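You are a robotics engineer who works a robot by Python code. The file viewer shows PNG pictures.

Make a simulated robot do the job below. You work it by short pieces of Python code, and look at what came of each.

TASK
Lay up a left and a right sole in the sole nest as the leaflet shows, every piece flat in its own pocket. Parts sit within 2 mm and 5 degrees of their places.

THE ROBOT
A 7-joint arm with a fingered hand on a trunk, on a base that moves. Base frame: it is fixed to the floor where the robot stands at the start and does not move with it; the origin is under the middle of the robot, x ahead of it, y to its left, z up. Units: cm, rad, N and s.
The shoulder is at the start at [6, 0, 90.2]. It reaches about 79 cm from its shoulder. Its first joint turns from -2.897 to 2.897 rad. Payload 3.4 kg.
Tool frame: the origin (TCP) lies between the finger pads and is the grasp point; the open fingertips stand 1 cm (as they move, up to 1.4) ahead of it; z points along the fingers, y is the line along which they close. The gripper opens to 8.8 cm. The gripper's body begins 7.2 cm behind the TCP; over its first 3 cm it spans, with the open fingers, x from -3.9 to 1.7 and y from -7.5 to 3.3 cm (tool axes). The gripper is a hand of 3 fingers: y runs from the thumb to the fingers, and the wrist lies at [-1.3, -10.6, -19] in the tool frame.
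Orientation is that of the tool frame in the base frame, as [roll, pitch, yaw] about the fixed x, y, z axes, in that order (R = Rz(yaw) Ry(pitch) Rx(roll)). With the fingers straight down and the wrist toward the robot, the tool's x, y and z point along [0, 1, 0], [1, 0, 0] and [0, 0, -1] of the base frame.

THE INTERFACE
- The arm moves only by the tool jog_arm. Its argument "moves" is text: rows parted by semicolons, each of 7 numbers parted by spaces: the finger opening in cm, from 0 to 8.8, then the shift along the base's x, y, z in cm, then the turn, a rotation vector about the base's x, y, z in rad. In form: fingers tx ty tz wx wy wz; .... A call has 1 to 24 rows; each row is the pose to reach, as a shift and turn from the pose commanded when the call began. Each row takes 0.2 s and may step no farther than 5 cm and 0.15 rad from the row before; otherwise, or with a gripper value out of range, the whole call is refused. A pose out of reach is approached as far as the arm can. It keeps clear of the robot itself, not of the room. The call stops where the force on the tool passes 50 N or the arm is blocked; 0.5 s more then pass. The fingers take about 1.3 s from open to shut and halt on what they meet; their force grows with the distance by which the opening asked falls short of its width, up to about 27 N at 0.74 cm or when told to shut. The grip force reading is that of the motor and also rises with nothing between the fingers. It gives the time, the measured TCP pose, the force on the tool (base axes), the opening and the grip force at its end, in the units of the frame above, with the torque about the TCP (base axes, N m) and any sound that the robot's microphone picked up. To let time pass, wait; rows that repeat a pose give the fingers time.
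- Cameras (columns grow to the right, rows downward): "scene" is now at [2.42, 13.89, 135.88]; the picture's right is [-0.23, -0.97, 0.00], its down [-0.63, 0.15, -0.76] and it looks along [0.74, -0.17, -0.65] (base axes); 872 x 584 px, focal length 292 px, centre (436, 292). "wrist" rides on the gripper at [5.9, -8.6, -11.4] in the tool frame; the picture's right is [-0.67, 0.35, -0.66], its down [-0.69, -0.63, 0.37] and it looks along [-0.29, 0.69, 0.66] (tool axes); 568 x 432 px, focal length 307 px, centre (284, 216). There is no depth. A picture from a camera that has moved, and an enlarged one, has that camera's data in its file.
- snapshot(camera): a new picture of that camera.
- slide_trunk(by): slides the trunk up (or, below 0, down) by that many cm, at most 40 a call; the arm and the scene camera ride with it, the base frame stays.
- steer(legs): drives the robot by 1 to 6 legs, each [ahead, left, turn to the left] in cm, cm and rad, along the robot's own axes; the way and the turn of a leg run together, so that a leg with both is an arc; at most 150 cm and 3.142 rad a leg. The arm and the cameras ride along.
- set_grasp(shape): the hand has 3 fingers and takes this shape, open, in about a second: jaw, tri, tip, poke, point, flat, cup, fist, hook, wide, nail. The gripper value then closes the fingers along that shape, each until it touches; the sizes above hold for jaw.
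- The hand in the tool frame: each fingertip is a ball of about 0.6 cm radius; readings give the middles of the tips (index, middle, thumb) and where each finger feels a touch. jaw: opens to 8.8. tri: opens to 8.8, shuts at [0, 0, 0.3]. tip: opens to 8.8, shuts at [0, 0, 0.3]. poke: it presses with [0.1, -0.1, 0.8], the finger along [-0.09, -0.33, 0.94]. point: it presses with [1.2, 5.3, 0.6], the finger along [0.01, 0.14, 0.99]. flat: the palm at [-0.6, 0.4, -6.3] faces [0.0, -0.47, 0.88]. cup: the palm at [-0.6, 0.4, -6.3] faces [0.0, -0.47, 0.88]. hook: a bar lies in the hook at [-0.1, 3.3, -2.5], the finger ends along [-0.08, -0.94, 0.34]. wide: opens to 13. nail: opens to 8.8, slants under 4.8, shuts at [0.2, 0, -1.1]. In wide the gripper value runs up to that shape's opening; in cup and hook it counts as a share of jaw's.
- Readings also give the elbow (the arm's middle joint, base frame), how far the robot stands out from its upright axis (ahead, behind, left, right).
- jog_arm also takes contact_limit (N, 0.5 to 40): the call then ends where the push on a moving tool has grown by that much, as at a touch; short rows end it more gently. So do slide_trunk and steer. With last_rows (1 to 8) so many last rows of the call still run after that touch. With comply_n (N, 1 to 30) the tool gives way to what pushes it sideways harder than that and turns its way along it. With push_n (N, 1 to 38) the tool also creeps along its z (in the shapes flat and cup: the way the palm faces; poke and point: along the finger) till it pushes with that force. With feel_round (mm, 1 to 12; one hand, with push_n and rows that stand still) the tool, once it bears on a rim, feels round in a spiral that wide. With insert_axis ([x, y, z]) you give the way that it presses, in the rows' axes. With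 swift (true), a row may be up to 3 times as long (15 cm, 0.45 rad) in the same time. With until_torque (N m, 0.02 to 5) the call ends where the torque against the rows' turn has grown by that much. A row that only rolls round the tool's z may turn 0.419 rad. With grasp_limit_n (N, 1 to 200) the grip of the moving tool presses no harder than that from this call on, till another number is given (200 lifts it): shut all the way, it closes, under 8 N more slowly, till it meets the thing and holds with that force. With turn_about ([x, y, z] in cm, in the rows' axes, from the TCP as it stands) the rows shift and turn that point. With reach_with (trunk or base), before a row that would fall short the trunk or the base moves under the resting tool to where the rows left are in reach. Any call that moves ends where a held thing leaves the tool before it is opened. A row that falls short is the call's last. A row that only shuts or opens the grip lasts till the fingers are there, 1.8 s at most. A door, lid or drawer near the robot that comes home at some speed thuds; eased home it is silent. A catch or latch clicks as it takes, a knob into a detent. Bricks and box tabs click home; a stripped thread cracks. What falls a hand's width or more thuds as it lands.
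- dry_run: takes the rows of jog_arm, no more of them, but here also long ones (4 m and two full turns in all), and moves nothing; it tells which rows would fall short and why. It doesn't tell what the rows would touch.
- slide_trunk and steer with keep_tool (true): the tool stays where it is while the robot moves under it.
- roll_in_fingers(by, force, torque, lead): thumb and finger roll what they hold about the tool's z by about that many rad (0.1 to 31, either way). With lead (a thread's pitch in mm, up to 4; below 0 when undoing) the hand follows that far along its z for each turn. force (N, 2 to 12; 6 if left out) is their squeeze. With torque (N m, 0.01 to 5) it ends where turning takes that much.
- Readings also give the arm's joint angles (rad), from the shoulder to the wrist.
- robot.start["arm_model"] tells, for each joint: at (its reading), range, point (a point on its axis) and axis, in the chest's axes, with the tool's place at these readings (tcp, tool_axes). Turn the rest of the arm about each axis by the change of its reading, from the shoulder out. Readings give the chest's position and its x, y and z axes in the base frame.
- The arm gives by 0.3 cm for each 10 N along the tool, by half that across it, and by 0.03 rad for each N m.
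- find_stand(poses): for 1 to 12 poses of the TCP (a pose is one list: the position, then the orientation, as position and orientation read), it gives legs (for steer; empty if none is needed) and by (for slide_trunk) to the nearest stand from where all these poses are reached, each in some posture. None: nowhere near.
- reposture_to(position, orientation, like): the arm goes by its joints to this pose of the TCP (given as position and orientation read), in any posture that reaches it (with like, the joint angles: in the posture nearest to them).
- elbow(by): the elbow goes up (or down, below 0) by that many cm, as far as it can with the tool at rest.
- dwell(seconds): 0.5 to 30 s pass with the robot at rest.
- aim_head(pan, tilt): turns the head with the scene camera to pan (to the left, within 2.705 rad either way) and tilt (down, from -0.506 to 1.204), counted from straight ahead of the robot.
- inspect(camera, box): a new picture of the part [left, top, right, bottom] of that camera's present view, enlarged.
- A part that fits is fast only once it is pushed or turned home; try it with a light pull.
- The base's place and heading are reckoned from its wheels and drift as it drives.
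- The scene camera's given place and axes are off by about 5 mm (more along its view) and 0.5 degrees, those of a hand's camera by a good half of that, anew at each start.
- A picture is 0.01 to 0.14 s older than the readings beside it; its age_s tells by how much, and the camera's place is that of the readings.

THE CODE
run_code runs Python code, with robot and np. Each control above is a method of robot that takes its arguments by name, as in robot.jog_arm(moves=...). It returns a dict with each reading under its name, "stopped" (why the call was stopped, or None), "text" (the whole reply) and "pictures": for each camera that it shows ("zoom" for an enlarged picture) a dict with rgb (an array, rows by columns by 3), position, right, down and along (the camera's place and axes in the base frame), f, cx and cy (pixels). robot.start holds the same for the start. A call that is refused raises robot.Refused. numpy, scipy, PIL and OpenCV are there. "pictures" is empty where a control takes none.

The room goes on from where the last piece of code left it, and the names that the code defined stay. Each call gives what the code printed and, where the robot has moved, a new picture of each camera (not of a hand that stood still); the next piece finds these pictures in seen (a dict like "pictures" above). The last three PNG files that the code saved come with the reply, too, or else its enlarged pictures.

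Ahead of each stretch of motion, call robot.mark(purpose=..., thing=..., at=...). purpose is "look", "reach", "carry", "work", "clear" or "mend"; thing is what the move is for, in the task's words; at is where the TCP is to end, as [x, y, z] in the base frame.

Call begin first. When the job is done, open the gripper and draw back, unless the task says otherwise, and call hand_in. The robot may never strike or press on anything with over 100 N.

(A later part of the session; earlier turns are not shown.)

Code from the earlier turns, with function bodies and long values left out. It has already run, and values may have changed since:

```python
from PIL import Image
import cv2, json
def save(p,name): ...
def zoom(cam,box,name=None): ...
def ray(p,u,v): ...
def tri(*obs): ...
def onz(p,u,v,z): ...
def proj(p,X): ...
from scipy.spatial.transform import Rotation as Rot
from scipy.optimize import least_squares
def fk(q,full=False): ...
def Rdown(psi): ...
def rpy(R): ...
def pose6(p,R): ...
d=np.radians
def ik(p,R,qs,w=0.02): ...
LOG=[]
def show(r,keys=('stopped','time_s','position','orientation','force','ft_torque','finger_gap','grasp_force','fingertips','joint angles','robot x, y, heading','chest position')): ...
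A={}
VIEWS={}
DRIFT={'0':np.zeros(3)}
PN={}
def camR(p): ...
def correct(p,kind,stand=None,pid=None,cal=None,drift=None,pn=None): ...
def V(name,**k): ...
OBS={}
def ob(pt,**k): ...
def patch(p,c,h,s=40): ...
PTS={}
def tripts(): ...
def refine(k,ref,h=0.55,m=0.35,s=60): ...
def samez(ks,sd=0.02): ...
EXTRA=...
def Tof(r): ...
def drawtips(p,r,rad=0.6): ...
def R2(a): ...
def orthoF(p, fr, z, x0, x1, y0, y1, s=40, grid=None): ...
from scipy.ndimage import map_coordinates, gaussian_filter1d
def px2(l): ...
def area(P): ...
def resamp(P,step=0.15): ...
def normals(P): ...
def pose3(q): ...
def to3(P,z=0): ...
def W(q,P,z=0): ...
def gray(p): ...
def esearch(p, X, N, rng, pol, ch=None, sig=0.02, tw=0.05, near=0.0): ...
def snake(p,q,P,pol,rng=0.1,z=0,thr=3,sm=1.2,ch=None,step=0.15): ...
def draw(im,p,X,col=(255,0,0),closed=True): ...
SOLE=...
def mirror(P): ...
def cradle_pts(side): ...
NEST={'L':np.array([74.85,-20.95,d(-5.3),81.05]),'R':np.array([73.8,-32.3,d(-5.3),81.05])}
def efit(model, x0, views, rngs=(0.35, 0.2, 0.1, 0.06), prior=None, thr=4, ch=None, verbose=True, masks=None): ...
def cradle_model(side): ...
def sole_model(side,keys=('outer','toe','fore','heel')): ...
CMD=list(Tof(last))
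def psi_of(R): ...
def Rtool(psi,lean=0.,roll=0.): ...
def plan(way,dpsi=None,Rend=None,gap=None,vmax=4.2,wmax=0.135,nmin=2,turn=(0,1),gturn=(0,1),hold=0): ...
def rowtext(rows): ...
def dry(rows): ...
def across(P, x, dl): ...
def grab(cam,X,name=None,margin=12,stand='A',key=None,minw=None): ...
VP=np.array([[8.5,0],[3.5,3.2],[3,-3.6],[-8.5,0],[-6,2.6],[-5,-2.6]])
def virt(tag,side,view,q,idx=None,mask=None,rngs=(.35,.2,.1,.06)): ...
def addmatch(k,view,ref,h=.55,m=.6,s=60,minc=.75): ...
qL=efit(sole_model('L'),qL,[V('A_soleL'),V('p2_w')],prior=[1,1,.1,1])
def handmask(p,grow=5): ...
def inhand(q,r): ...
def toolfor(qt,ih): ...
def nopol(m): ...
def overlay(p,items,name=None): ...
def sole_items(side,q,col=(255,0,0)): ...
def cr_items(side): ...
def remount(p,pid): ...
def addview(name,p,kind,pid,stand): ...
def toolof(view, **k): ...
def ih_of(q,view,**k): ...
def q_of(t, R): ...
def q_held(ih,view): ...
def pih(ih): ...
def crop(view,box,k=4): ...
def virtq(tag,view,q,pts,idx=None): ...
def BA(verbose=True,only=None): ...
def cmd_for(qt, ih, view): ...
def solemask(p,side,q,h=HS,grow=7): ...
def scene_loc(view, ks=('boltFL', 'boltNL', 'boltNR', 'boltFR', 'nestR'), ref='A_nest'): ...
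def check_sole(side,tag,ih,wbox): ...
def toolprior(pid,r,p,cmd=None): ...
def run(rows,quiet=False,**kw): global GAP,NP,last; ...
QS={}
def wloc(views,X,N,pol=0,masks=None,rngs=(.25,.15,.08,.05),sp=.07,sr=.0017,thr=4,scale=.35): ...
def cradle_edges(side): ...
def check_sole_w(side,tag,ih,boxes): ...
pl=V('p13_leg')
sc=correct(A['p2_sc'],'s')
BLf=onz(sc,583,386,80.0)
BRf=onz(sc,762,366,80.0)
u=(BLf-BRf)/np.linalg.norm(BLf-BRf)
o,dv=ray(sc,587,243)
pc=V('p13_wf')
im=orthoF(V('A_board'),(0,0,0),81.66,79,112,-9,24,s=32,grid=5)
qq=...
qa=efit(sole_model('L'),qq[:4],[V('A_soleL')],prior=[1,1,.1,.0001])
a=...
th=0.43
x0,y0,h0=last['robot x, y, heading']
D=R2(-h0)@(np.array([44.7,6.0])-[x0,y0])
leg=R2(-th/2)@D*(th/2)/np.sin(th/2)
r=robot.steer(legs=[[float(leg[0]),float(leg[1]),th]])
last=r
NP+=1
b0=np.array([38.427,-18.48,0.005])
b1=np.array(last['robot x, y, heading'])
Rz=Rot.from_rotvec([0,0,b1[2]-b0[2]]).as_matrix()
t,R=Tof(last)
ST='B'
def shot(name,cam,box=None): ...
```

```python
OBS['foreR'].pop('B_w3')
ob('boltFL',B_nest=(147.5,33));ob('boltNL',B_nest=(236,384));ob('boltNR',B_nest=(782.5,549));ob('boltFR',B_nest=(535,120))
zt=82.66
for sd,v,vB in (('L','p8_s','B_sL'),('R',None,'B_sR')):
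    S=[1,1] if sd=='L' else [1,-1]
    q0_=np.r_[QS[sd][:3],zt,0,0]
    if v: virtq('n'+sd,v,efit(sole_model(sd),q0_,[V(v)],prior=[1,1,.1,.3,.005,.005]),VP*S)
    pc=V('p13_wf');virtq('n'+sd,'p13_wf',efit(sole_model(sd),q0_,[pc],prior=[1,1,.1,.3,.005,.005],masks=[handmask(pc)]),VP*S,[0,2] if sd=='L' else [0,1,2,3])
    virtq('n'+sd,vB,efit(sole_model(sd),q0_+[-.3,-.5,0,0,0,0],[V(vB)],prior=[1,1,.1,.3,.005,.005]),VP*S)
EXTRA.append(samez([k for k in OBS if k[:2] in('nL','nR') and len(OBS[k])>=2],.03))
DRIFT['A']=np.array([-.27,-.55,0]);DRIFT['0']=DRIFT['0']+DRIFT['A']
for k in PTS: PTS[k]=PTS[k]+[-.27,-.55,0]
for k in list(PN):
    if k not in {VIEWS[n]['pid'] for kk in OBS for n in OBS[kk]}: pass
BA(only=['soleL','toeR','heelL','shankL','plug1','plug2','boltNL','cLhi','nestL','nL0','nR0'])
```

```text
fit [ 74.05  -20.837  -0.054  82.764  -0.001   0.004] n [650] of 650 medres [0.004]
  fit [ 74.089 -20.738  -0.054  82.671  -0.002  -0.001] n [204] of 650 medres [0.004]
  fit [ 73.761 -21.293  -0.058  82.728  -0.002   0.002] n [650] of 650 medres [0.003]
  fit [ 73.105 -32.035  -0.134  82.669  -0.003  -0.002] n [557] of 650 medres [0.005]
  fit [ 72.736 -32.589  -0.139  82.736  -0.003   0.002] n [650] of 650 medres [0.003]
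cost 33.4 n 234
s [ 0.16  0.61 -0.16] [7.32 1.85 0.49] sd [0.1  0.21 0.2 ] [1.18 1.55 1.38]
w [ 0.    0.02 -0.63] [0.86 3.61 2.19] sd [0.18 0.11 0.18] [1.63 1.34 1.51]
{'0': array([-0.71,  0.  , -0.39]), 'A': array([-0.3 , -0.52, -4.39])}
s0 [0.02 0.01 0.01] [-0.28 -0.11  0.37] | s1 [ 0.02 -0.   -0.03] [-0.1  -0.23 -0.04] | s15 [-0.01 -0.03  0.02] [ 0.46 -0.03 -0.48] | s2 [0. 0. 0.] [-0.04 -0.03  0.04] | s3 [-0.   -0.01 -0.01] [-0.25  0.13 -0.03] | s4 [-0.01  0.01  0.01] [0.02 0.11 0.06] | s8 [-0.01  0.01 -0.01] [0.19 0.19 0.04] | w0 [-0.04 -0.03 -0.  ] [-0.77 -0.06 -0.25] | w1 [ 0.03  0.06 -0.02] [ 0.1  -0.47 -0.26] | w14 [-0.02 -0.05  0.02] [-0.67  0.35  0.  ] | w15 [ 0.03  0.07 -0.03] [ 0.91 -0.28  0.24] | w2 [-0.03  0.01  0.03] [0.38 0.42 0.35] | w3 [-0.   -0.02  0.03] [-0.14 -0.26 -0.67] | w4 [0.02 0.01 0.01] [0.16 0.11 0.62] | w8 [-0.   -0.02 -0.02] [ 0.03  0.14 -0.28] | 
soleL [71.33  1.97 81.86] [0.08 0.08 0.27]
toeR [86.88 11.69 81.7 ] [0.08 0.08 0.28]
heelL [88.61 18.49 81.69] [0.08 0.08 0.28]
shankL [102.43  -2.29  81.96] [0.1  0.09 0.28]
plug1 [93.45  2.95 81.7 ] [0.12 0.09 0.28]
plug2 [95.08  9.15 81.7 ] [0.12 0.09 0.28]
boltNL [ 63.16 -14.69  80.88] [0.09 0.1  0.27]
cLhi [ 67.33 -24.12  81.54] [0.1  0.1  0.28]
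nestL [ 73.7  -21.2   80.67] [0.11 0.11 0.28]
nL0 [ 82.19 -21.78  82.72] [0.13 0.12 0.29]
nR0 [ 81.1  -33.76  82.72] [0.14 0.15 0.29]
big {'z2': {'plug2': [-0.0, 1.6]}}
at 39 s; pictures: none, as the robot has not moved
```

```python
zt=82.72
for sd in 'LR':
    QS[sd]=efit(sole_model(sd),np.r_[QS[sd][:3]+[-.35,-.47,-.004],zt],[V('B_s'+sd)],prior=[1,1,.1,.00001])
    NEST[sd]=efit(cradle_model(sd),np.r_[NEST[sd][:3]+[-.35,-.47,-.004],PTS['cLhi'][2],.08,.6],[V('A_nest')],prior=[1,1,.1,.0001,.2,.2])[:4];print(sd,QS[sd]-NEST[sd])
def straighten(P,sel,fitsel):
    P=P.copy();c=np.polyfit(P[fitsel,1],P[fitsel,0],1);P[sel,0]=np.polyval(c,P[sel,1]);return P
P=SOLE['fore'];b=P[:,0]<2.35+0.27*(P[:,1]-1.5);SOLE['fore']=straighten(P,b&(P[:,1]<1.5)&(P[:,1]>-1.75),b&(((P[:,1]>1.5)&(P[:,1]<2.6))|((P[:,1]<-1.75)&(P[:,1]>-2.8))))
P=SOLE['heel'];b=P[:,0]>-5.1-0.25*P[:,1];SOLE['heel']=straighten(P,b&(P[:,1]<1.25)&(P[:,1]>-1.45),b&(((P[:,1]>1.25)&(P[:,1]<2.3))|((P[:,1]<-1.45)&(P[:,1]>-2.05))))
def px3(l): a=np.array(l,float);return np.c_[3.5-a[:,1]/70,3.6-a[:,0]/70]
qa=efit(sole_model('L'),np.r_[qa[:3]+[-.25,-.47,-.004],PTS['soleL'][2]],[V('A_soleL')],prior=[1,1,.1,.0001])
PK={k:SOLE[k] for k in ('toe','fore','heel')}
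PK['shank']=resamp(px3([(186,88),(172,92),(163,106),(181,590),(183,632),(193,647),(210,650),(322,630),(331,620),(334,600),(356,136),(351,123),(340,116)]),.12)
a_=np.linspace(0,2*np.pi,64,endpoint=False);PK['plug']=np.c_[-7.5+1.375*np.cos(a_),0.2+1.375*np.sin(a_)]
def centroid(P):
    cr=P[:,0]*np.roll(P[:,1],-1)-np.roll(P[:,0],-1)*P[:,1];return ((P+np.roll(P,-1,0))*cr[:,None]).sum(0)/(3*cr.sum())
def pocket(kind,side): return PK[kind] if side=='L' else mirror(PK[kind])
CEN={(k,s):centroid(pocket(k,s)) for k in PK for s in 'LR'};print(CEN)
def outl(kind,side,c):
    P=pocket(kind,side);N=normals(gaussian_filter1d(P,.8,axis=0,mode='wrap'));return P-CEN[kind,side]-N*c,N
def chan(kind):
    def f(p):
        im=p['rgb'].astype(np.float32);r,g,b=im[...,0],im[...,1],im[...,2];s=r+g+b+30
        if kind in('toe','fore'): return 200*(b-r)/s
        if kind=='plug': return 300*(r-b)/s
        if kind=='shank': return 400*((r+2*g)/3-b)/s
        return -40*np.log(np.maximum(r,1)+10)
    return f
def vfit(model,x0,views,rngs,prior,ch,masks=None,thr=5,verbose=True):
    x=np.array(x0,float);xi=x.copy()
    for rng in rngs:
        data=[]
        for j,p in enumerate(views):
            g=model(x,p);X,N,pol=g(x);o,s=esearch(p,X,N,rng,pol,ch,near=.3);m=s>thr
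            if masks is not None and masks[j] is not None:
                uv=np.clip(proj(p,X).astype(int),0,[p['rgb'].shape[1]-1,p['rgb'].shape[0]-1]);m&=masks[j][uv[:,1],uv[:,0]]
            E=X[m]+N[m]*o[m,None];C=np.array(p['position']);nn=np.cross(E-C,np.cross(N[m],[0,0,1.]));nn/=np.linalg.norm(nn,axis=1)[:,None]+1e-12
            data.append((g,m,nn,C,np.sqrt(np.minimum(s[m],20)/20)))
        def f(x): return np.concatenate([w*((g(x)[0][m]-C)*nn).sum(1)/.02 for g,m,nn,C,w in data]+[(x-xi)/np.array(prior)])
        x=least_squares(f,x,loss='cauchy',f_scale=max(1,rng/.07),x_scale='jac').x
    if verbose: print('  vfit',np.array2string(x,precision=3),'n',[int(m.sum()) for g,m,*_ in data],'of',len(X),'medres',[round(float(np.median(np.abs(((g(x)[0][m]-C)*nn).sum(1)))),3) if m.any() else None for g,m,nn,C,w in data])
    return x
def piece_model(kind,side):
    # x: x,y,heading,ztop,rx,ry,clearance,thickness
    P0,N=outl(kind,side,0)
    def model(x,p):
        t,R=pose3(x[:6]);N3=to3(N)@R.T;low=((p['position']-W(x[:6],P0))*N3).sum(1)>0
        def g(x):
            t,R=pose3(x[:6]);return np.c_[P0-N*x[6],-x[7]*low]@R.T+t,to3(N)@R.T,-1
        return g
    return model
def piece_items(kind,side,x,col=(255,0,0)):
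    P=outl(kind,side,x[6])[0];return [(W(x[:6],P),col),(W(x[:6],P,-x[7]),(0,255,255))]
PC={}
init=dict(heelL=('heel','L',-3,['A_board','z2','B_w1','p4_wb']),heelR=('heel','R',160,['A_board','z2','W2','B_brd']),toeL=('toe','L',-2,['A_board','z2','W2','B_brd','A_w_board']),toeR=('toe','R',-16,['A_board','z2','W2','B_w1','p2_wb']),
  foreL=('fore','L',76,['A_board','z2','W2','B_w2','p2_wb']),foreR=('fore','R',-106,['A_board','z2','B_w3']),shankL=('shank','L',-16,['A_board','z2','W2','B_w4','A_w_board','B_brd','p2_wb']),shankR=('shank','R',-10,['A_board','z2','W2','B_w3','p2_wb']),
  plug1=('plug','L',0,['A_board','z2','W2','B_w4','p2_wb']),plug2=('plug','R',0,['A_board','z2','W2','B_w4','p2_wb']))
for n,(k,s,hd,vs) in init.items():
    zt0,h0=(81.45,.25) if k=='shank' else (81.7,.6)
    print(n);x=np.r_[PTS[n][:2],d(hd),zt0,0,0,.08,h0]
    x=vfit(piece_model(k,s),x,[V(v) for v in vs[:1]],(.6,.4,.2),[1,1,1e-4 if k=='plug' else 1,1e-4,1e-5,1e-5,1e-4,1e-4],chan(k),verbose=False)
    PC[n]=vfit(piece_model(k,s),x,[V(v) for v in vs],(.25,.15,.08),[1,1,1e-4 if k=='plug' else 1,.3,1e-5,1e-5,.1,.2],chan(k))
for v,nm in (('A_board','a.png'),('B_wf','b.png')):
    overlay(V(v),sum([piece_items(*init[n][:2],PC[n]) for n in PC],[]),nm)
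```

```text
fit [ 73.717 -21.295  -0.057  82.72 ] n [650] of 650 medres [0.005]
  fit [ 73.839 -21.404  -0.063  81.538   0.076   0.596] n [314] of 314 medres [0.01]
L [-0.12  0.11  0.01  1.18]
  fit [ 72.685 -32.583  -0.138  82.72 ] n [650] of 650 medres [0.004]
  fit [ 72.715 -32.704  -0.135  81.538   0.073   0.6  ] n [314] of 314 medres [0.009]
R [-0.03  0.12 -0.    1.18]
  fit [69.437  0.412 -1.582 81.861] n [650] of 650 medres [0.002]
{('toe', 'L'): array([ 7.01, -0.41]), ('toe', 'R'): array([7.01, 0.41]), ('fore', 'L'): array([ 3.06, -0.17]), ('fore', 'R'): array([3.06, 0.17]), ('heel', 'L'): array([-6.84,  0.03]), ('heel', 'R'): array([-6.84, -0.03]), ('shank', 'L'): array([-1.63, -0.08]), ('shank', 'R'): array([-1.63,  0.08]), ('plug', 'L'): array([-7.5,  0.2]), ('plug', 'R'): array([-7.5, -0.2])}
heelL
  vfit [88.499 18.362 -0.131 81.793  0.     0.     0.214  0.656] n [94, 83, 81, 63] of 120 medres [0.013, 0.013, 0.01, 0.008]
heelR
  vfit [83.246 -1.93   2.672 81.638  0.     0.     0.083  0.447] n [120, 85, 80, 97] of 120 medres [0.004, 0.012, 0.013, 0.011]
toeL
  vfit [91.466 -4.109 -0.011 81.64   0.     0.     0.071  0.507] n [119, 119, 119, 119, 94] of 119 medres [0.009, 0.012, 0.011, 0.014, 0.011]
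toeR
  vfit [86.856 11.621 -0.399 81.654 -0.     0.     0.074  0.521] n [119, 119, 119, 119, 119] of 119 medres [0.011, 0.013, 0.011, 0.006, 0.01]
foreL
  vfit [85.044  4.843  1.243 81.709 -0.     0.     0.093  0.592] n [133, 133, 133, 133, 133] of 133 medres [0.008, 0.015, 0.012, 0.005, 0.013]
foreR
  vfit [106.695  14.396  -1.854  81.637  -0.      0.      0.062   0.487] n [133, 133, 81] of 133 medres [0.012, 0.015, 0.007]
shankL
  vfit [102.155  -2.285  -0.293  81.382   0.     -0.     -0.018   0.041] n [165, 158, 150, 164, 161, 165, 165] of 165 medres [0.014, 0.02, 0.02, 0.01, 0.009, 0.011, 0.009]
shankR
  vfit [105.196   9.325  -0.174  81.475   0.     -0.      0.047   0.192] n [165, 142, 158, 165, 151] of 165 medres [0.007, 0.047, 0.011, 0.021, 0.007]
plug1
  vfit [93.363  2.939  0.    81.823  0.     0.     0.126  0.653] n [64, 63, 64, 64, 64] of 64 medres [0.012, 0.015, 0.015, 0.007, 0.011]
plug2
  vfit [95.007  9.126  0.    81.821  0.     0.     0.126  0.648] n [64, 64, 63, 64, 64] of 64 medres [0.011, 0.012, 0.012, 0.007, 0.01]
at 39 s; pictures: a.png, b.png
```

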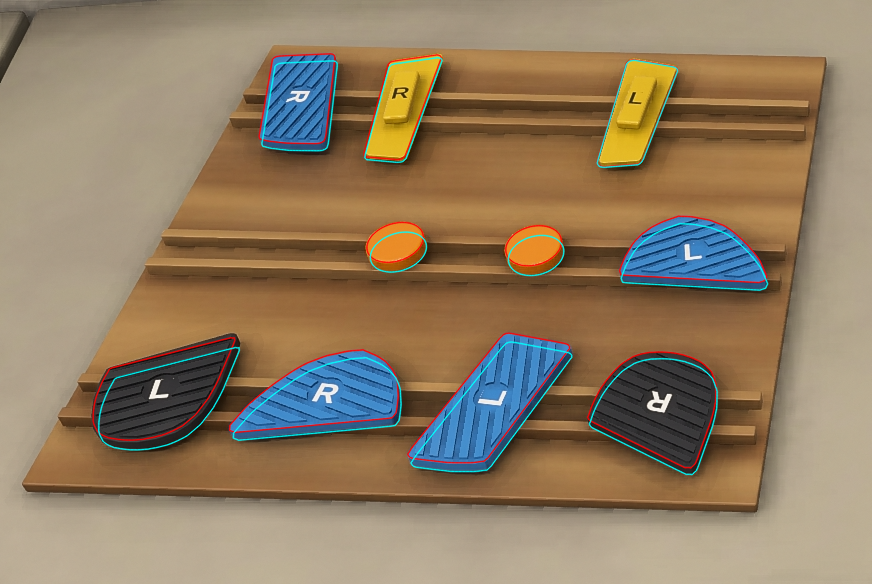

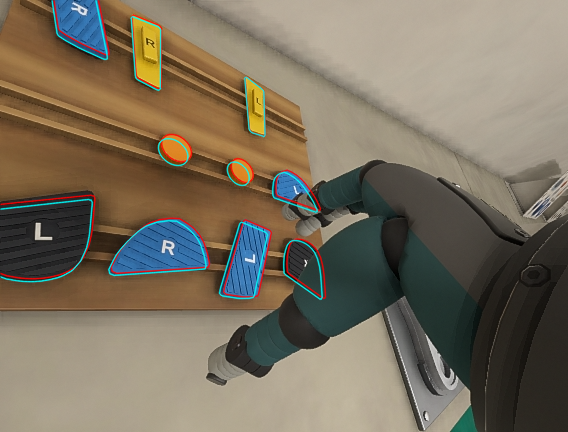

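```python
STD=dict(toe=(81.66,.078,.52),fore=(81.66,.078,.52),heel=(81.66,.078,.52),plug=(81.79,.11,.61),shank=(81.44,.07,.25))
for n,(k,s,hd,vs) in init.items():
    x=PC[n].copy();x[3],x[6],x[7]=STD[k]
    if n=='heelL': x[2]=d(-4)
    PC[n]=vfit(piece_model(k,s),x,[V(v) for v in vs if v not in('z2','W2')],(.4,.25,.15,.08),[1,1,1e-4 if k=='plug' else 1,1e-4,1e-5,1e-5,1e-4,1e-4],chan(k))
r=robot.set_grasp(shape='tip');print(r['text']);last=r;LOG.append(r);NP+=1;GAP=8.8
```

```text
vfit [88.652 18.376 -0.087 81.66   0.     0.     0.078  0.52 ] n [97, 82, 89] of 120 medres [0.018, 0.008, 0.018]
  vfit [83.237 -1.924  2.672 81.66   0.     0.     0.078  0.52 ] n [120, 97] of 120 medres [0.015, 0.018]
  vfit [91.457 -4.108 -0.01  81.66   0.     0.     0.078  0.52 ] n [119, 119, 94] of 119 medres [0.01, 0.015, 0.014]
  vfit [86.852 11.619 -0.4   81.66  -0.     0.     0.078  0.52 ] n [119, 119, 119] of 119 medres [0.013, 0.005, 0.011]
  vfit [85.057  4.835  1.244 81.66  -0.    -0.     0.078  0.52 ] n [133, 133, 133] of 133 medres [0.011, 0.007, 0.013]
  vfit [106.693  14.395  -1.855  81.66    0.      0.      0.078   0.52 ] n [133, 81] of 133 medres [0.012, 0.007]
  vfit [102.144  -2.294  -0.302  81.44    0.      0.      0.021   0.25 ] n [165, 164, 162, 165, 165] of 165 medres [0.022, 0.028, 0.023, 0.026, 0.024]
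  vfit [105.273   9.341  -0.174  81.44    0.     -0.      0.07    0.25 ] n [165, 165, 160] of 165 medres [0.012, 0.011, 0.007]
  vfit [93.373  2.936  0.    81.79   0.    -0.     0.11   0.61 ] n [64, 64, 64] of 64 medres [0.012, 0.01, 0.017]
  vfit [95.02  9.12  0.   81.79  0.   -0.    0.11  0.61] n [64, 64, 64] of 64 medres [0.012, 0.006, 0.016]
time_s: 39.7
position: [82.81, 10.54, 90.13]
orientation: [3.14, 0.001, 0.692]
force: [0.0, -1.3, -0.3]
ft_torque: [-0.02, 0.02, 0.0]
finger_gap: 8.27
grasp_force: 0.1
shape: tip
fingertips: [[-0.01, 4.85, 0.17], [-0.77, -0.33, -3.45], [0.07, -5.01, 0.05]]
joint angles: [-2.051, 0.419, -2.288, 2.162, -0.305, 0.96, 1.22]
elbow: [44.42, 15.25, 114.78]
trunk travel left (down, up): [-37.5, 21.5]
robot x, y, heading: [44.13, 5.43, 0.43]
stands out: [42.0, 26.0, 27.3, 27.6]
chest position: [44.19, 5.34, 90.05]
chest axes: [[0.9087, 0.4176, 0.0006], [-0.4176, 0.9087, -0.0006], [-0.0008, 0.0003, 1.0]]
head pan, tilt: [-0.227, 0.71]
at 40 s; pictures: scene, wrist
```

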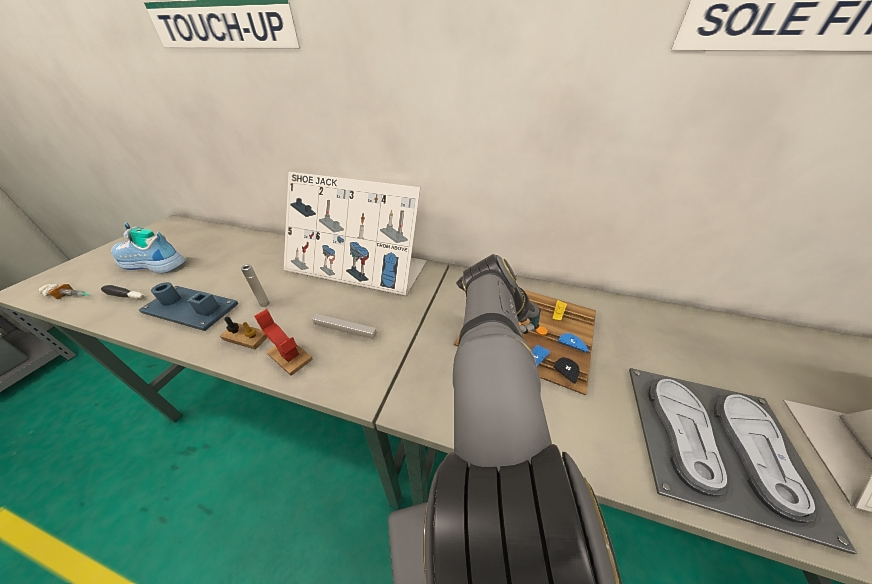

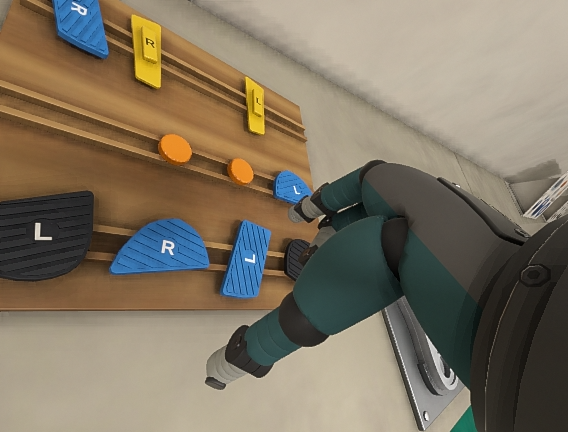

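```python
def tipsW(view=None):
    t,R=(toolof(view) if view else (CMD[0],CMD[1]));return np.array(last['fingertips'])@R.T+t
def fingermask(view,rad=.85):
    # hide thumb and index (from their tips up) and the teal parts
    p=V(view);t,R=toolof(view);m=np.zeros(p['rgb'].shape[:2],np.uint8);F=np.array(last['fingertips'])
    for f,up in ((F[0],np.array([0,.45,-.9])),(F[2],np.array([0,-.55,-.83]))):
        for s,rr in ((0,rad*.85),(.6,rad),(1.2,rad*1.1),(2,rad*1.2)):
            c=t+R@(f+up*s);uv=proj(p,c)[0];dep=(c-p['position'])@p['along'];cv2.circle(m,(int(uv[0]),int(uv[1])),int(rr*p['f']/dep),1,-1)
    return (m==0)&handmask(p) if False else (m==0)
def shotX(name,X,margin=14,cam='wrist'):
    base=robot.snapshot(camera=cam)['pictures'][cam];addview('_tmp',base,cam[0],NP,ST);uv=proj(V('_tmp'),X);H,Wd=base['rgb'].shape[:2]
    l,t=np.maximum(uv.min(0)-margin,0);r_,b=np.minimum(uv.max(0)+margin,[Wd,H]);w=min(max(r_-l,(b-t)*Wd/H,Wd/6),Wd);h=w*H/Wd
    cx=np.clip((l+r_)/2,w/2,Wd-w/2);cy=np.clip((t+b)/2,h/2,H-h/2);return shot(name,cam,[cx-w/2,cy-h/2,cx+w/2,cy+h/2])
def pieceX(n,x=None):
    x=PC[n] if x is None else x;return np.vstack([a for a,_ in piece_items(*init[n][:2],x)])
def measure_piece(n,tag,x=None,free=(1,1,1,1e-4,1e-5,1e-5),rngs=(.35,.2,.1,.06),margin=20,mask=True):
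    k,s=init[n][:2];x=PC[n] if x is None else x;shotX(tag,pieceX(n,x),margin);pr=list(free)+[1e-4,1e-4]
    if k=='plug': pr[2]=1e-4
    y=vfit(piece_model(k,s),x,[V(tag)],rngs,pr,chan(k),masks=[fingermask(tag) if mask else None]);return y
x=PC['plug1'];psi=d(-55)
rows=plan([[x[0],x[1],84.3]],Rend=Rtool(psi),gap=4.2,gturn=(0,.8),vmax=3)
r=run(rows)
y=measure_piece('plug1','q1');print(y[:3]-x[:3])
overlay(V('q1'),piece_items('plug','L',y),'a.png');
```

```text
stopped=None; time_s=41.8; position=[93.61, 3.27, 84.04]; orientation=[-3.138, 0.004, 0.614]; force=[0.7, 0.6, 0.4]; ft_torque=[-0.02, -0.01, 0.0]; finger_gap=3.73; grasp_force=0.1; fingertips=[[0.11, 2.44, 0.34], [-0.81, -0.31, -4.02], [0.02, -2.55, 0.33]]; joint angles=[-1.887, -0.323, -2.11, 1.89, -1.044, 1.033, 1.648]; robot x, y, heading=[44.13, 5.43, 0.43]; chest position=[44.27, 5.5, 90.26]
   meas-cmd [ 0.24  0.33 -0.26] [0.64 5.34 3.13] elbow [58.58, 2.81, 114.18] touch None
  vfit [93.261  2.84   0.    81.79   0.    -0.     0.11   0.61 ] n [50] of 64 medres [0.006]
[-0.11 -0.1  -0.  ]
at 42 s; pictures: scene, wrist, a.png
```

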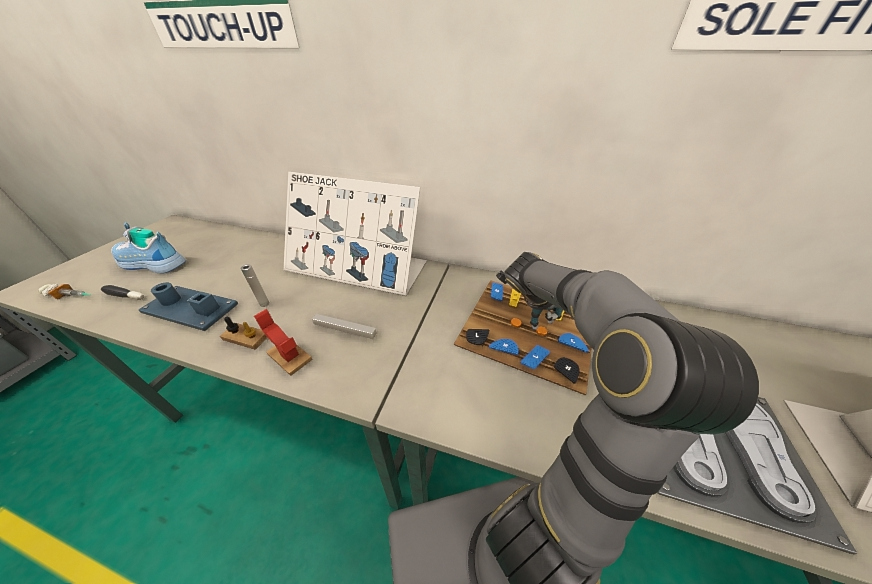

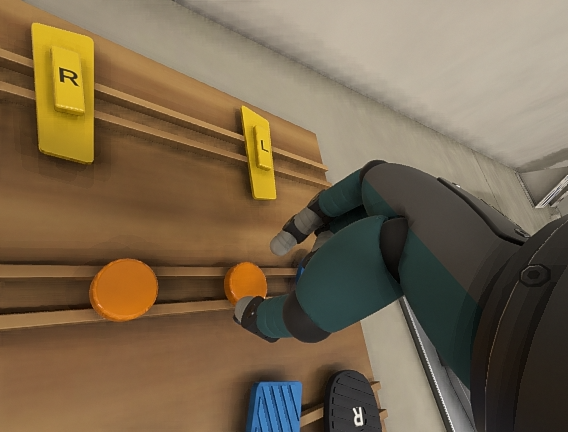

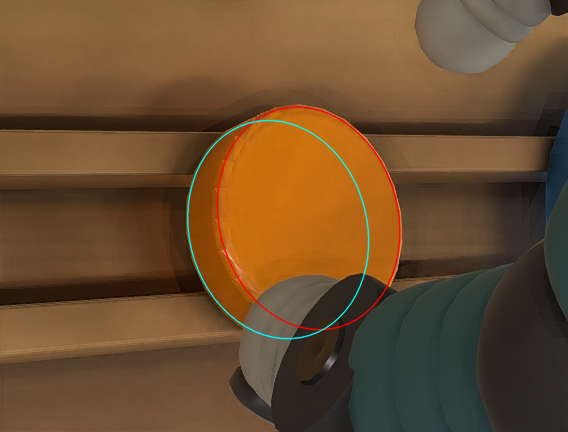

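```python
ONB=set(PC)
def setPN(view,e,piv,C):
    R=Rot.from_rotvec(e[3:]).as_matrix();PN[VIEWS[view]['pid']]=np.r_[R@(C-piv)+piv+e[:3]-C,e[3:]]
def bloc(views,names,sp=.15,sr=.0017,rngs=(.4,.2,.1,.06),anchor=True):
    pid=VIEWS[views[0]]['pid'];PN[pid]=np.zeros(6);C=V(views[0])['position'];piv=toolof(views[0])[0];e=np.zeros(6)
    fm={v:fingermask(v) for v in views}
    for rng in rngs:
        setPN(views[0],e,piv,C);data=[]
        for v in views:
            p=V(v);hm=fm[v]&HANDM(v)
            for n in names:
                k,s=init[n][:2];X,N,pol=piece_model(k,s)(PC[n],p)(PC[n])
                if ((X-p['position'])@p['along']).min()<3: continue
                o,st=esearch(p,X,N,rng,pol,chan(k),near=.3);uv=np.clip(proj(p,X).astype(int),0,[p['rgb'].shape[1]-1,p['rgb'].shape[0]-1]);m=(st>6)&hm[uv[:,1],uv[:,0]]
                if m.sum()<8: continue
                E=X[m]+N[m]*o[m,None];nn=np.cross(E-p['position'],np.cross(N[m],[0,0,1.]));nn/=np.linalg.norm(nn,axis=1)[:,None]
                data.append((n,X[m],nn@Rot.from_rotvec(e[3:]).as_matrix(),.5 if k=='heel' else 1))
        def f(e):
            R=Rot.from_rotvec(e[3:]).as_matrix();Cc=R@(C-piv)+piv+e[:3]
            return np.concatenate([w*((X-Cc)*(nn@R.T)).sum(1)/.02 for n,X,nn,w in data]+[e/(np.array([sp]*3+[sr]*3)*.25)])
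        e=least_squares(f,e,loss='cauchy',f_scale=max(1,rng/.07),x_scale='jac').x
    setPN(views[0],e,piv,C);R=Rot.from_rotvec(e[3:]).as_matrix();Cc=R@(C-piv)+piv+e[:3]
    print('  bloc',e[:3],e[3:]*1000,{n:(len(X),round(float(np.median(np.abs(((X-Cc)*(nn@R.T)).sum(1)))),3)) for n,X,nn,w in data})
    t,Rt=toolof(views[0]);print('  tool',t,'minus cmd',t-CMD[0],'minus meas',t-last['position'],Rot.from_matrix(Rt@CMD[1].T).as_rotvec()*1000)
    if anchor: CMD[0]=t.copy()
HP=np.array([(292,300),(296,270),(305,255),(313,235),(305,200),(330,178),(360,163),(378,157),(430,168),(528,235),(568,208),(568,432),(470,432),(468,380),(402,295),(375,318),(335,338),(305,346),(280,335)],float)
def HANDM(v):
    # fixed part of the hand in the wrist picture
    p=VIEWS[v]['p'];k=p['f']/306.7;m=np.zeros(p['rgb'].shape[:2],np.uint8);cv2.fillPoly(m,[np.round((HP-[284,216])*k+[p['cx'],p['cy']]).astype(np.int32)],1)
    return cv2.dilate(m,np.ones((int(6*k),int(6*k)),np.uint8))==0
x=PC['shankL'].copy();x[6]=.07;PC['shankL']=vfit(piece_model('shank','L'),x,[V(v) for v in ('A_board','B_w4','A_w_board','B_brd')],(.25,.15,.08),[1,1,1,1e-5,1e-5,1e-5,1e-6,1e-6],chan('shank'))
shot('q1f','wrist');bloc(['q1f','q1'],['plug1','plug2','shankR','shankL','foreL'])
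```

```text
vfit [102.173  -2.296  -0.315  81.44    0.      0.      0.07    0.25 ] n [165, 165, 165, 165] of 165 medres [0.021, 0.022, 0.022, 0.026]
  bloc [0.12 0.12 0.01] [-3.02  0.92  3.72] {'plug1': (50, 0.007), 'plug2': (64, 0.036), 'shankR': (165, 0.007), 'shankL': (140, 0.019), 'foreL': (48, 0.014)}
  tool [93.61  3.17 84.24] minus cmd [ 0.23  0.23 -0.06] minus meas [-0.  -0.1  0.2] [-1.9   5.61  7.64]
at 42 s; pictures: none, as the robot has not moved
```

```python
for n in ('shankL','shankR','plug2'): shotX('q1_'+n,pieceX(n),10)
ims=[overlay(V('q1_'+n),piece_items(*init[n][:2],PC[n])) for n in ('shankL','shankR','plug2')]
ims.append(overlay(V('A_w_board'),piece_items('shank','L',PC['shankL'])))
Image.fromarray(np.vstack([np.hstack(ims[:2]),np.hstack(ims[2:])])).save('a.png')
```

```text
at 42 s; pictures: a.png
```

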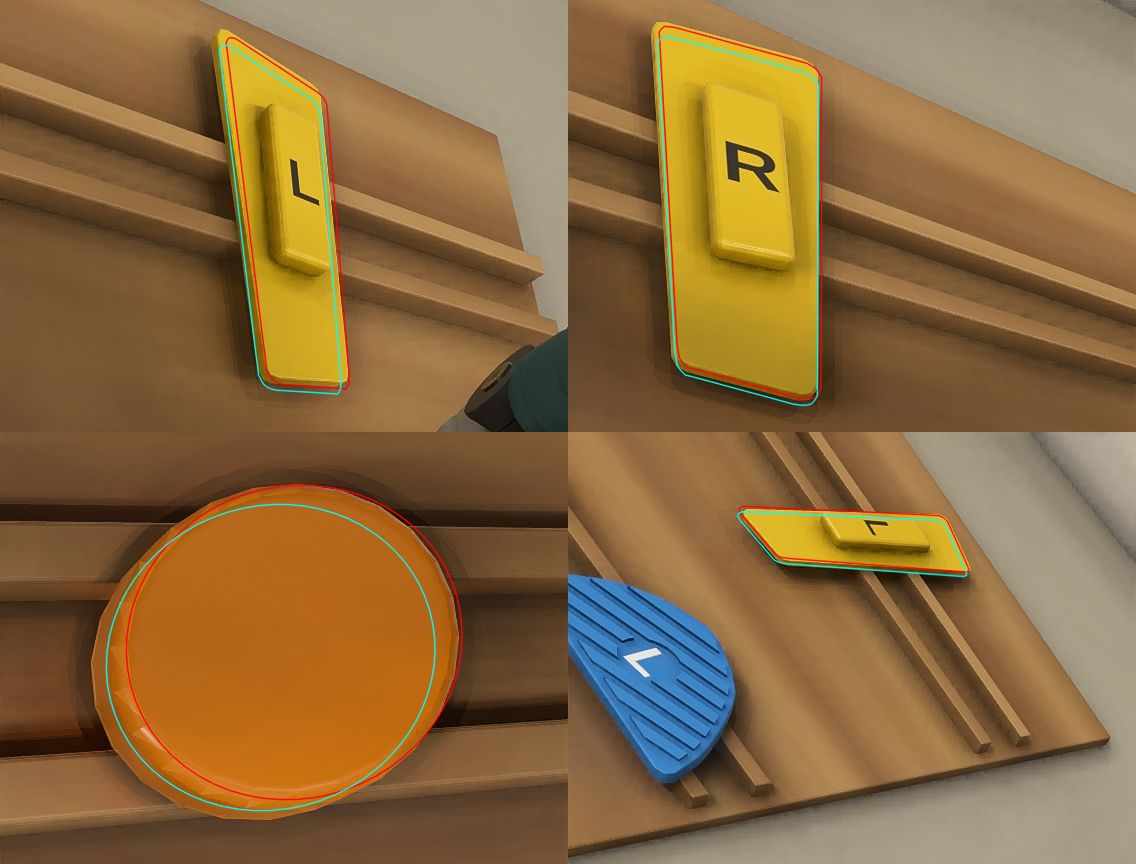

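```python
x=PC['shankL'].copy();x[2]=-.29
x=vfit(piece_model('shank','L'),x,[V(v) for v in ('A_board','B_w4','A_w_board','B_brd','p2_wb')],(.3,.25,.15,.08),[1,1,1,.3,1e-5,1e-5,1e-6,1e-6],chan('shank'))
for v in ('A_board','B_w4','A_w_board','B_brd','p2_wb','q1_shankL'):
    vfit(piece_model('shank','L'),x,[V(v)],(.3,.15,.08),[1,1,1,1e-6,1e-6,1e-6,.1,1e-6],chan('shank'))
for v in ('A_board','B_w3','p2_wb','q1_shankR'):
    vfit(piece_model('shank','R'),PC['shankR'],[V(v)],(.3,.15,.08),[1,1,1,1e-6,1e-6,1e-6,.1,1e-6],chan('shank'))
for v in ('A_board','B_w4','p2_wb','q1_plug2'):
    vfit(piece_model('plug','R'),PC['plug2'],[V(v)],(.3,.15,.08),[1,1,1e-6,1e-6,1e-6,1e-6,.1,.2],chan('plug'))
```

```text
vfit [102.164  -2.298  -0.315  81.444   0.      0.      0.07    0.25 ] n [165, 165, 165, 165, 161] of 165 medres [0.02, 0.024, 0.022, 0.027, 0.033]
  vfit [102.131  -2.281  -0.293  81.444   0.      0.      0.009   0.25 ] n [164] of 165 medres [0.011]
  vfit [102.198  -2.292  -0.276  81.444   0.      0.      0.091   0.25 ] n [165] of 165 medres [0.014]
  vfit [102.218  -2.278  -0.297  81.444   0.      0.      0.076   0.25 ] n [165] of 165 medres [0.009]
  vfit [102.097  -2.269  -0.293  81.444   0.      0.      0.001   0.25 ] n [164] of 165 medres [0.01]
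  vfit [102.116  -2.27   -0.295  81.444   0.      0.     -0.004   0.25 ] n [165] of 165 medres [0.011]
  vfit [102.311  -2.234  -0.279  81.444   0.      0.      0.077   0.25 ] n [165] of 165 medres [0.01]
  vfit [105.262   9.345  -0.174  81.44    0.     -0.      0.061   0.25 ] n [165] of 165 medres [0.009]
  vfit [105.284   9.29   -0.165  81.44    0.     -0.      0.086   0.25 ] n [165] of 165 medres [0.011]
  vfit [105.167   9.358  -0.175  81.44    0.     -0.      0.069   0.25 ] n [164] of 165 medres [0.006]
  vfit [105.322   9.383  -0.164  81.44    0.     -0.      0.076   0.25 ] n [165] of 165 medres [0.008]
  vfit [94.996  9.09   0.    81.79   0.    -0.     0.085  0.578] n [64] of 64 medres [0.01]
  vfit [95.013  9.162  0.    81.79   0.    -0.     0.074  0.539] n [64] of 64 medres [0.008]
  vfit [95.095  9.138  0.    81.79   0.    -0.     0.132  0.655] n [64] of 64 medres [0.007]
  vfit [94.997  9.217  0.    81.79   0.    -0.     0.078  0.479] n [64] of 64 medres [0.006]
at 42 s; pictures: none, as the robot has not moved
```

```python
def orthoP(view,x,z,hx,hy,s,outlines=(),grid=1):
    im=orthoF(V(view),x[:3],z,-hx,hx,-hy,hy,s=s,grid=grid)
    for P in outlines: cv2.polylines(im,[np.round((np.c_[(hy-P[:,1])*s,(hx-P[:,0])*s]-.5)*16).astype(np.int32)],True,(255,0,0),1,cv2.LINE_AA,4)
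    return im
xL=PC['shankL'].copy();xL[:3]=[102.14,-2.28,-.293]
ims=[orthoP(v,xL,81.44,4.6,1.8,75,[outl('shank','L',.07)[0]],None) for v in ('A_board','B_brd','q1_shankL')]+[orthoP(v,PC['shankR'],81.44,4.6,1.8,75,[outl('shank','R',.07)[0]],None) for v in ('A_board','q1_shankR')]
Image.fromarray(np.hstack(ims)).save('a.png')
ims=[orthoP(v,xL,81.96,2.5,1.5,90,[],.5) for v in ('A_board','q1_shankL')]+[orthoP(v,PC['shankR'],81.96,2.5,1.5,90,[],.5) for v in ('A_board','q1_shankR')]
Image.fromarray(np.hstack(ims)).save('b.png')
```

```text
at 42 s; pictures: a.png, b.png
```

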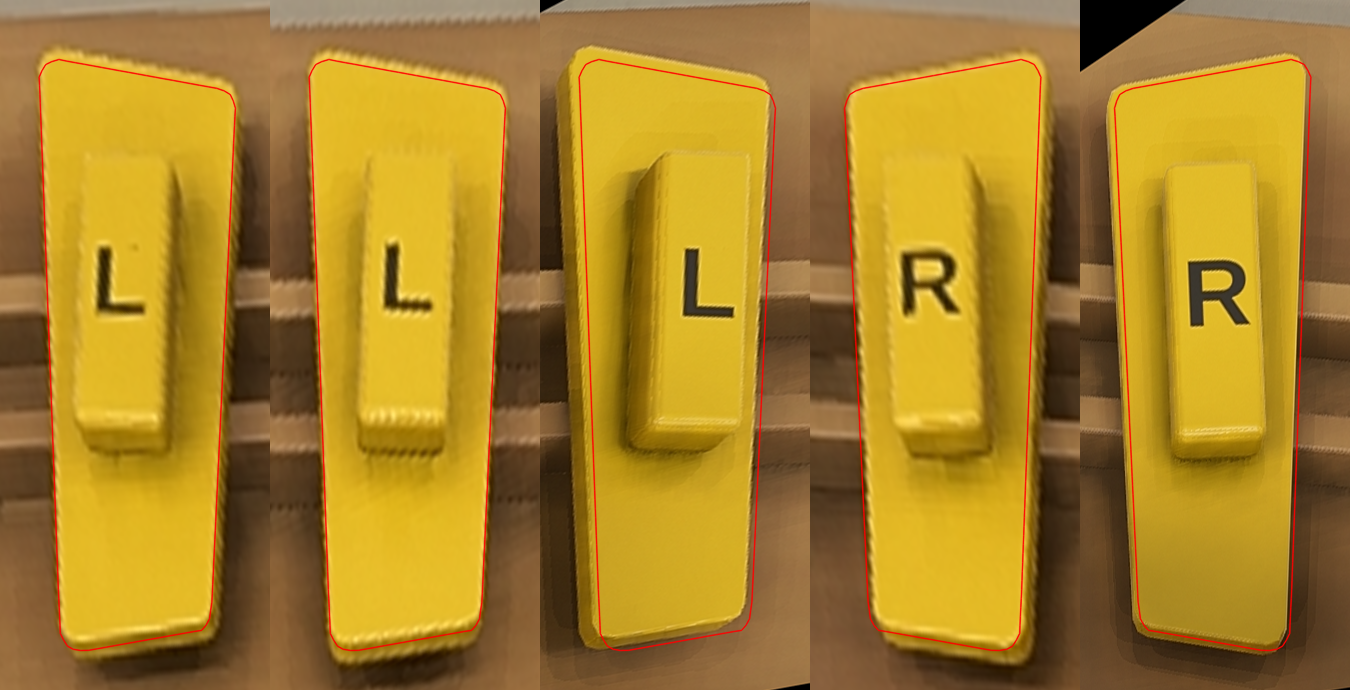

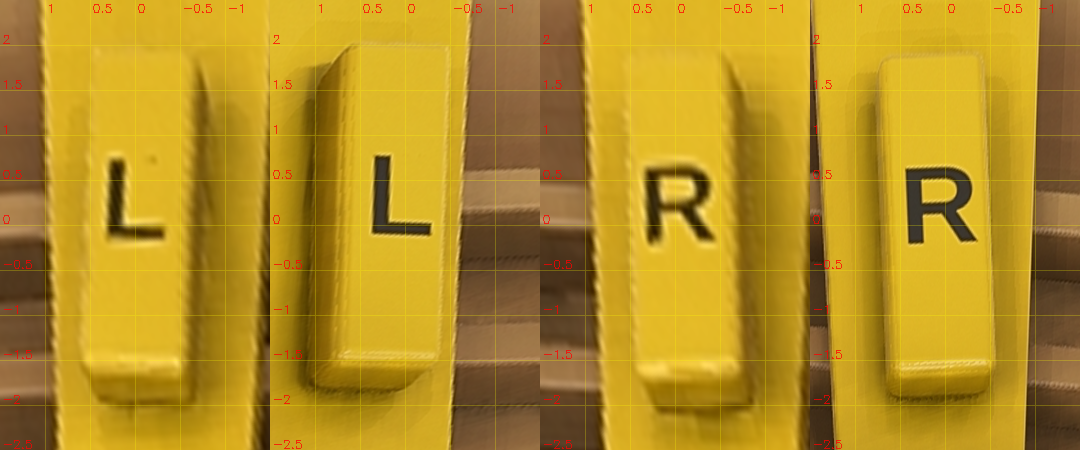

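```python
PC['shankL'][:3]=[102.18,-2.28,-.29];STD['plug']=(81.75,.08,.53)
for n in ('plug1','plug2'):
    x=PC[n].copy();x[3],x[6],x[7]=STD['plug'];PC[n]=vfit(piece_model('plug',init[n][1]),x,[V(v) for v in ('A_board','B_w4')],(.15,.08),[1,1,1e-6,1e-6,1e-6,1e-6,1e-6,1e-6],chan('plug'))
x=PC['plug1'];R=CMD[1].copy();tgt=np.r_[x[:2],81.93]-R@[.05,-.05,0]
rows=plan([tgt],Rend=R,vmax=1.2,nmin=3);rows+=[(0.,tgt,R)]
r=run(rows,grasp_limit_n=5)
y=measure_piece('plug1','q2');print(y[:3]-x[:3]);pih(ih_of(y[:6],'q2'))
overlay(V('q2'),piece_items('plug','L',y),'a.png');
```

```text
vfit [93.37   2.924  0.    81.75   0.    -0.     0.08   0.53 ] n [64, 64] of 64 medres [0.015, 0.015]
  vfit [95.018  9.122  0.    81.75   0.    -0.     0.08   0.53 ] n [64, 64] of 64 medres [0.015, 0.014]
stopped=None; time_s=44.1; position=[93.39, 2.87, 81.97]; orientation=[-3.14, 0.004, 0.614]; force=[-0.3, -1.1, 2.9]; ft_torque=[-0.03, 0.04, 0.06]; finger_gap=2.88; grasp_force=2.9; fingertips=[[0.1, 1.77, 0.26], [-0.72, -0.27, -4.27], [-0.04, -1.72, 0.24]]; joint angles=[-1.901, -0.358, -2.135, 1.934, -1.11, 1.0, 1.717]; robot x, y, heading=[44.13, 5.43, 0.43]; chest position=[44.26, 5.5, 90.26]
   meas-cmd [0.03 0.02 0.04] [-1.    4.19  3.13] elbow [59.37, 2.17, 114.15] touch [[-0.09, 1.57, 0.62], None, [0.13, -1.61, 0.7]]
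  vfit [93.44   2.871  0.    81.75   0.    -0.     0.08   0.53 ] n [39] of 64 medres [0.005]
[ 0.07 -0.05 -0.  ]
  in hand [0.06 0.02 0.18] [-179.95    0.22   35.21]
at 44 s; pictures: scene, wrist, a.png
```

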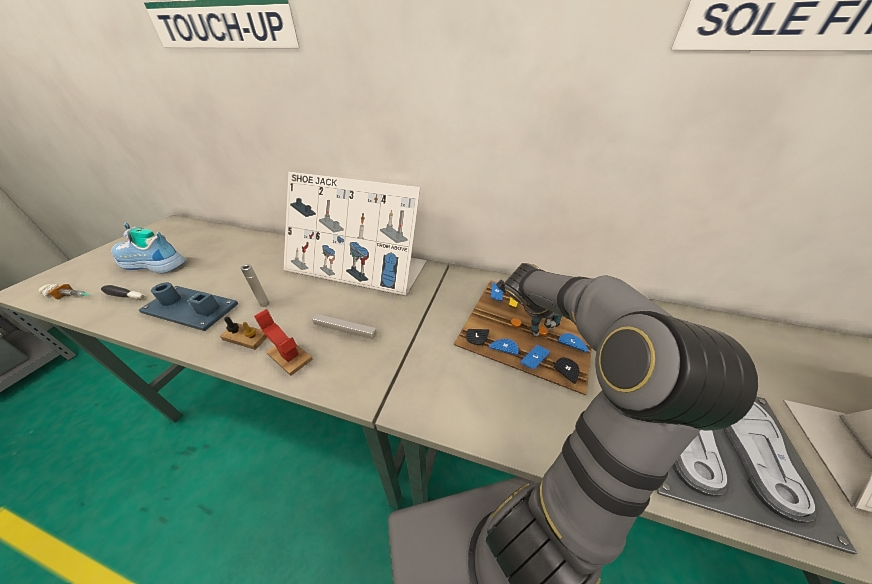

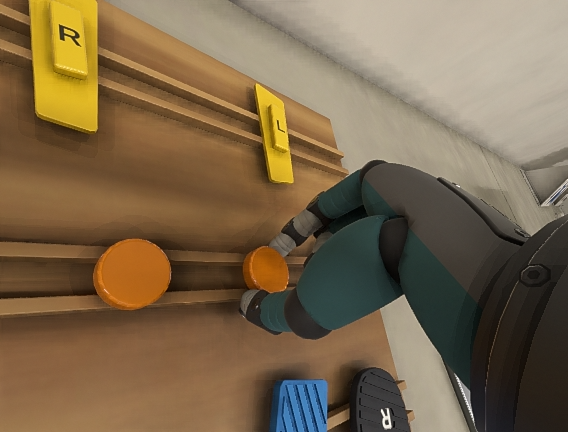

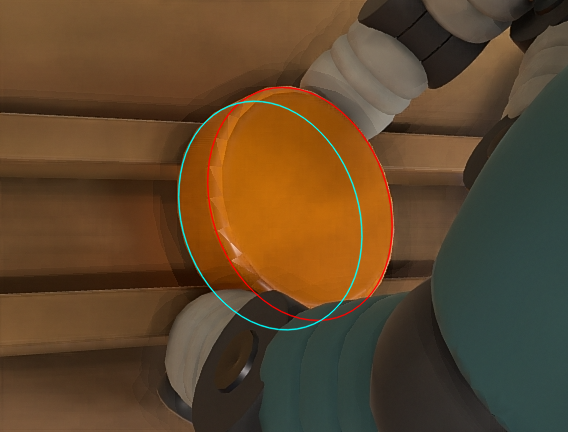

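```python
tgt=CMD[0]+[0,0,.16];r=run([(0.,tgt,CMD[1].copy())]*3)
y=measure_piece('plug1','q3',y);print(y[:3]-x[:3]);pih(ih_of(y[:6],'q3'))
overlay(V('q3'),piece_items('plug','L',y),'a.png');
```

```text
stopped=None; time_s=45.4; position=[93.3, 2.85, 82.05]; orientation=[-3.14, 0.004, 0.614]; force=[2.2, -0.8, 1.8]; ft_torque=[0.04, 0.01, 0.01]; finger_gap=2.4; grasp_force=3.8; fingertips=[[-0.02, 1.68, 0.28], [-0.67, -0.19, -4.7], [-0.05, -1.62, 0.2]]; joint angles=[-1.897, -0.353, -2.131, 1.936, -1.105, 1.0, 1.712]; robot x, y, heading=[44.13, 5.43, 0.43]; chest position=[44.28, 5.5, 90.26]
   meas-cmd [-0.06 -0.   -0.04] [-1.    4.19  3.13] elbow [59.18, 2.07, 113.55] touch [[-0.27, 1.59, 0.62], None, [0.0, -1.29, 0.34]]
  vfit [93.435  2.688  0.    81.75  -0.    -0.     0.08   0.53 ] n [38] of 64 medres [0.018]
[ 0.07 -0.24  0.  ]
  in hand [-0.01  0.18  0.33] [-179.98    0.21   35.23]
at 45 s; pictures: scene, wrist, a.png
```

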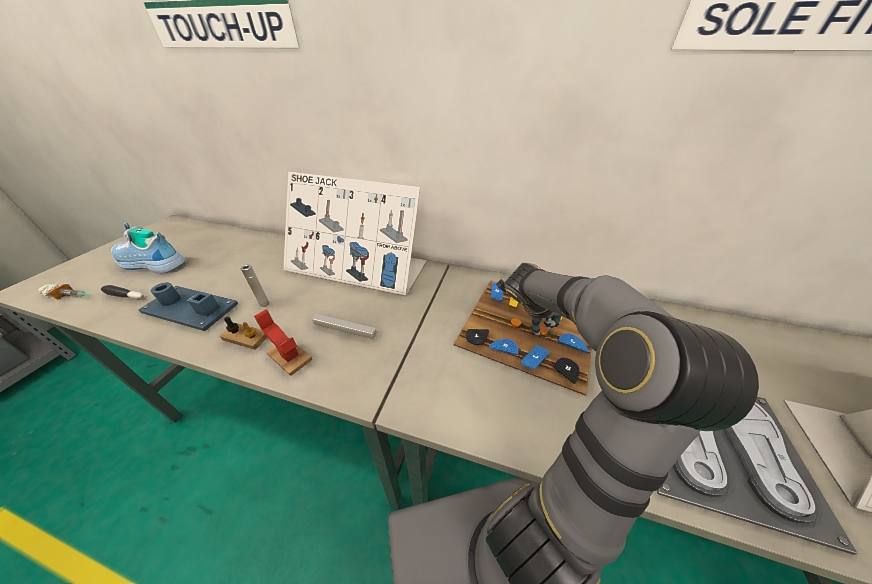

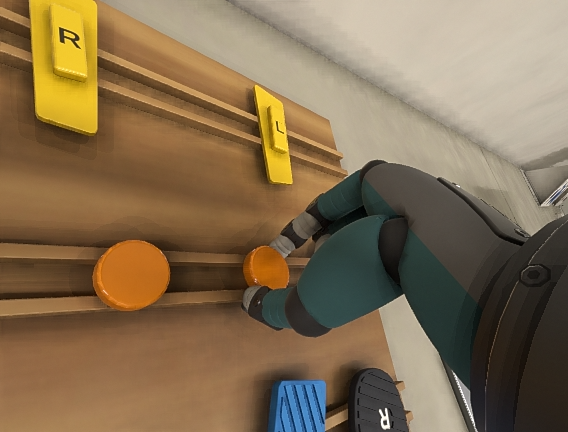

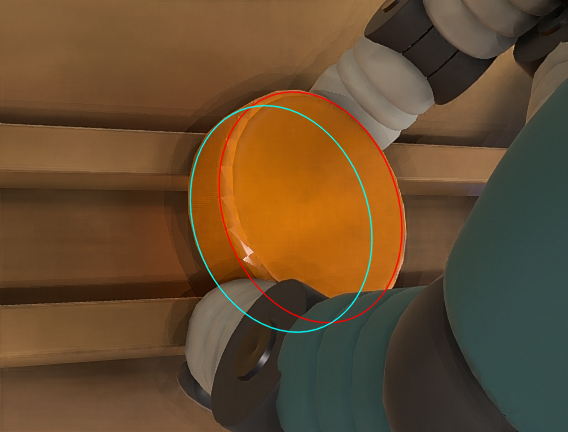

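```python
def pocket_pose(kind,side):
    q=QS[side];c=W(q,CEN[kind,side][None])[0];return np.array([c[0],c[1],q[2],q[3]])
tp=pocket_pose('plug','L');print(tp)
robot.mark(purpose='carry',thing='left heel plug',at=[float(tp[0]),float(tp[1]),83.3])
ih0=ih_of(y[:6],'q3');p0=CMD[0].copy();r=run([(0.,p0+[0,0,dz],CMD[1].copy()) for dz in (.3,.9,1.6,2.0)])
def held(n,tag,ih,x=None,free=(1,1,.3,.3,.2,.2),rngs=(.35,.2,.1,.06),show_='a.png'):
    k,s=init[n][:2];x=(PC[n] if x is None else x).copy();shot(tag+'f','wrist');x[:6]=q_held(ih,tag+'f')
    y=measure_piece(n,tag,x,free,rngs);ih=ih_of(y[:6],tag);pih(ih)
    if show_: overlay(V(tag),piece_items(k,s,y),show_)
    return y,ih
y,ih=held('plug1','q4',ih0)
```

```text
[ 66.24 -20.67  -0.06  82.72]
stopped=None; time_s=46.7; position=[93.23, 2.9, 84.06]; orientation=[-3.14, 0.004, 0.614]; force=[-0.1, -0.6, 0.3]; ft_torque=[0.01, 0.03, -0.01]; finger_gap=2.32; grasp_force=2.7; fingertips=[[-0.02, 1.68, 0.28], [-0.7, -0.19, -4.6], [0.02, -1.7, 0.26]]; joint angles=[-1.855, -0.309, -2.093, 1.911, -1.042, 1.019, 1.648]; robot x, y, heading=[44.13, 5.43, 0.43]; chest position=[44.27, 5.5, 90.26]
   meas-cmd [-0.13  0.05 -0.03] [-1.    4.19  3.13] elbow [58.28, 2.96, 114.34] touch [[0.01, 1.34, 0.34], None, [-0.05, -1.34, 0.17]]
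  vfit [93.364  2.765 -0.001 83.715 -0.047  0.059  0.08   0.53 ] n [38] of 64 medres [0.003]
  in hand [-0.    0.12  0.37] [177.28  -3.17  35.31]
at 47 s; pictures: scene, wrist, a.png
```

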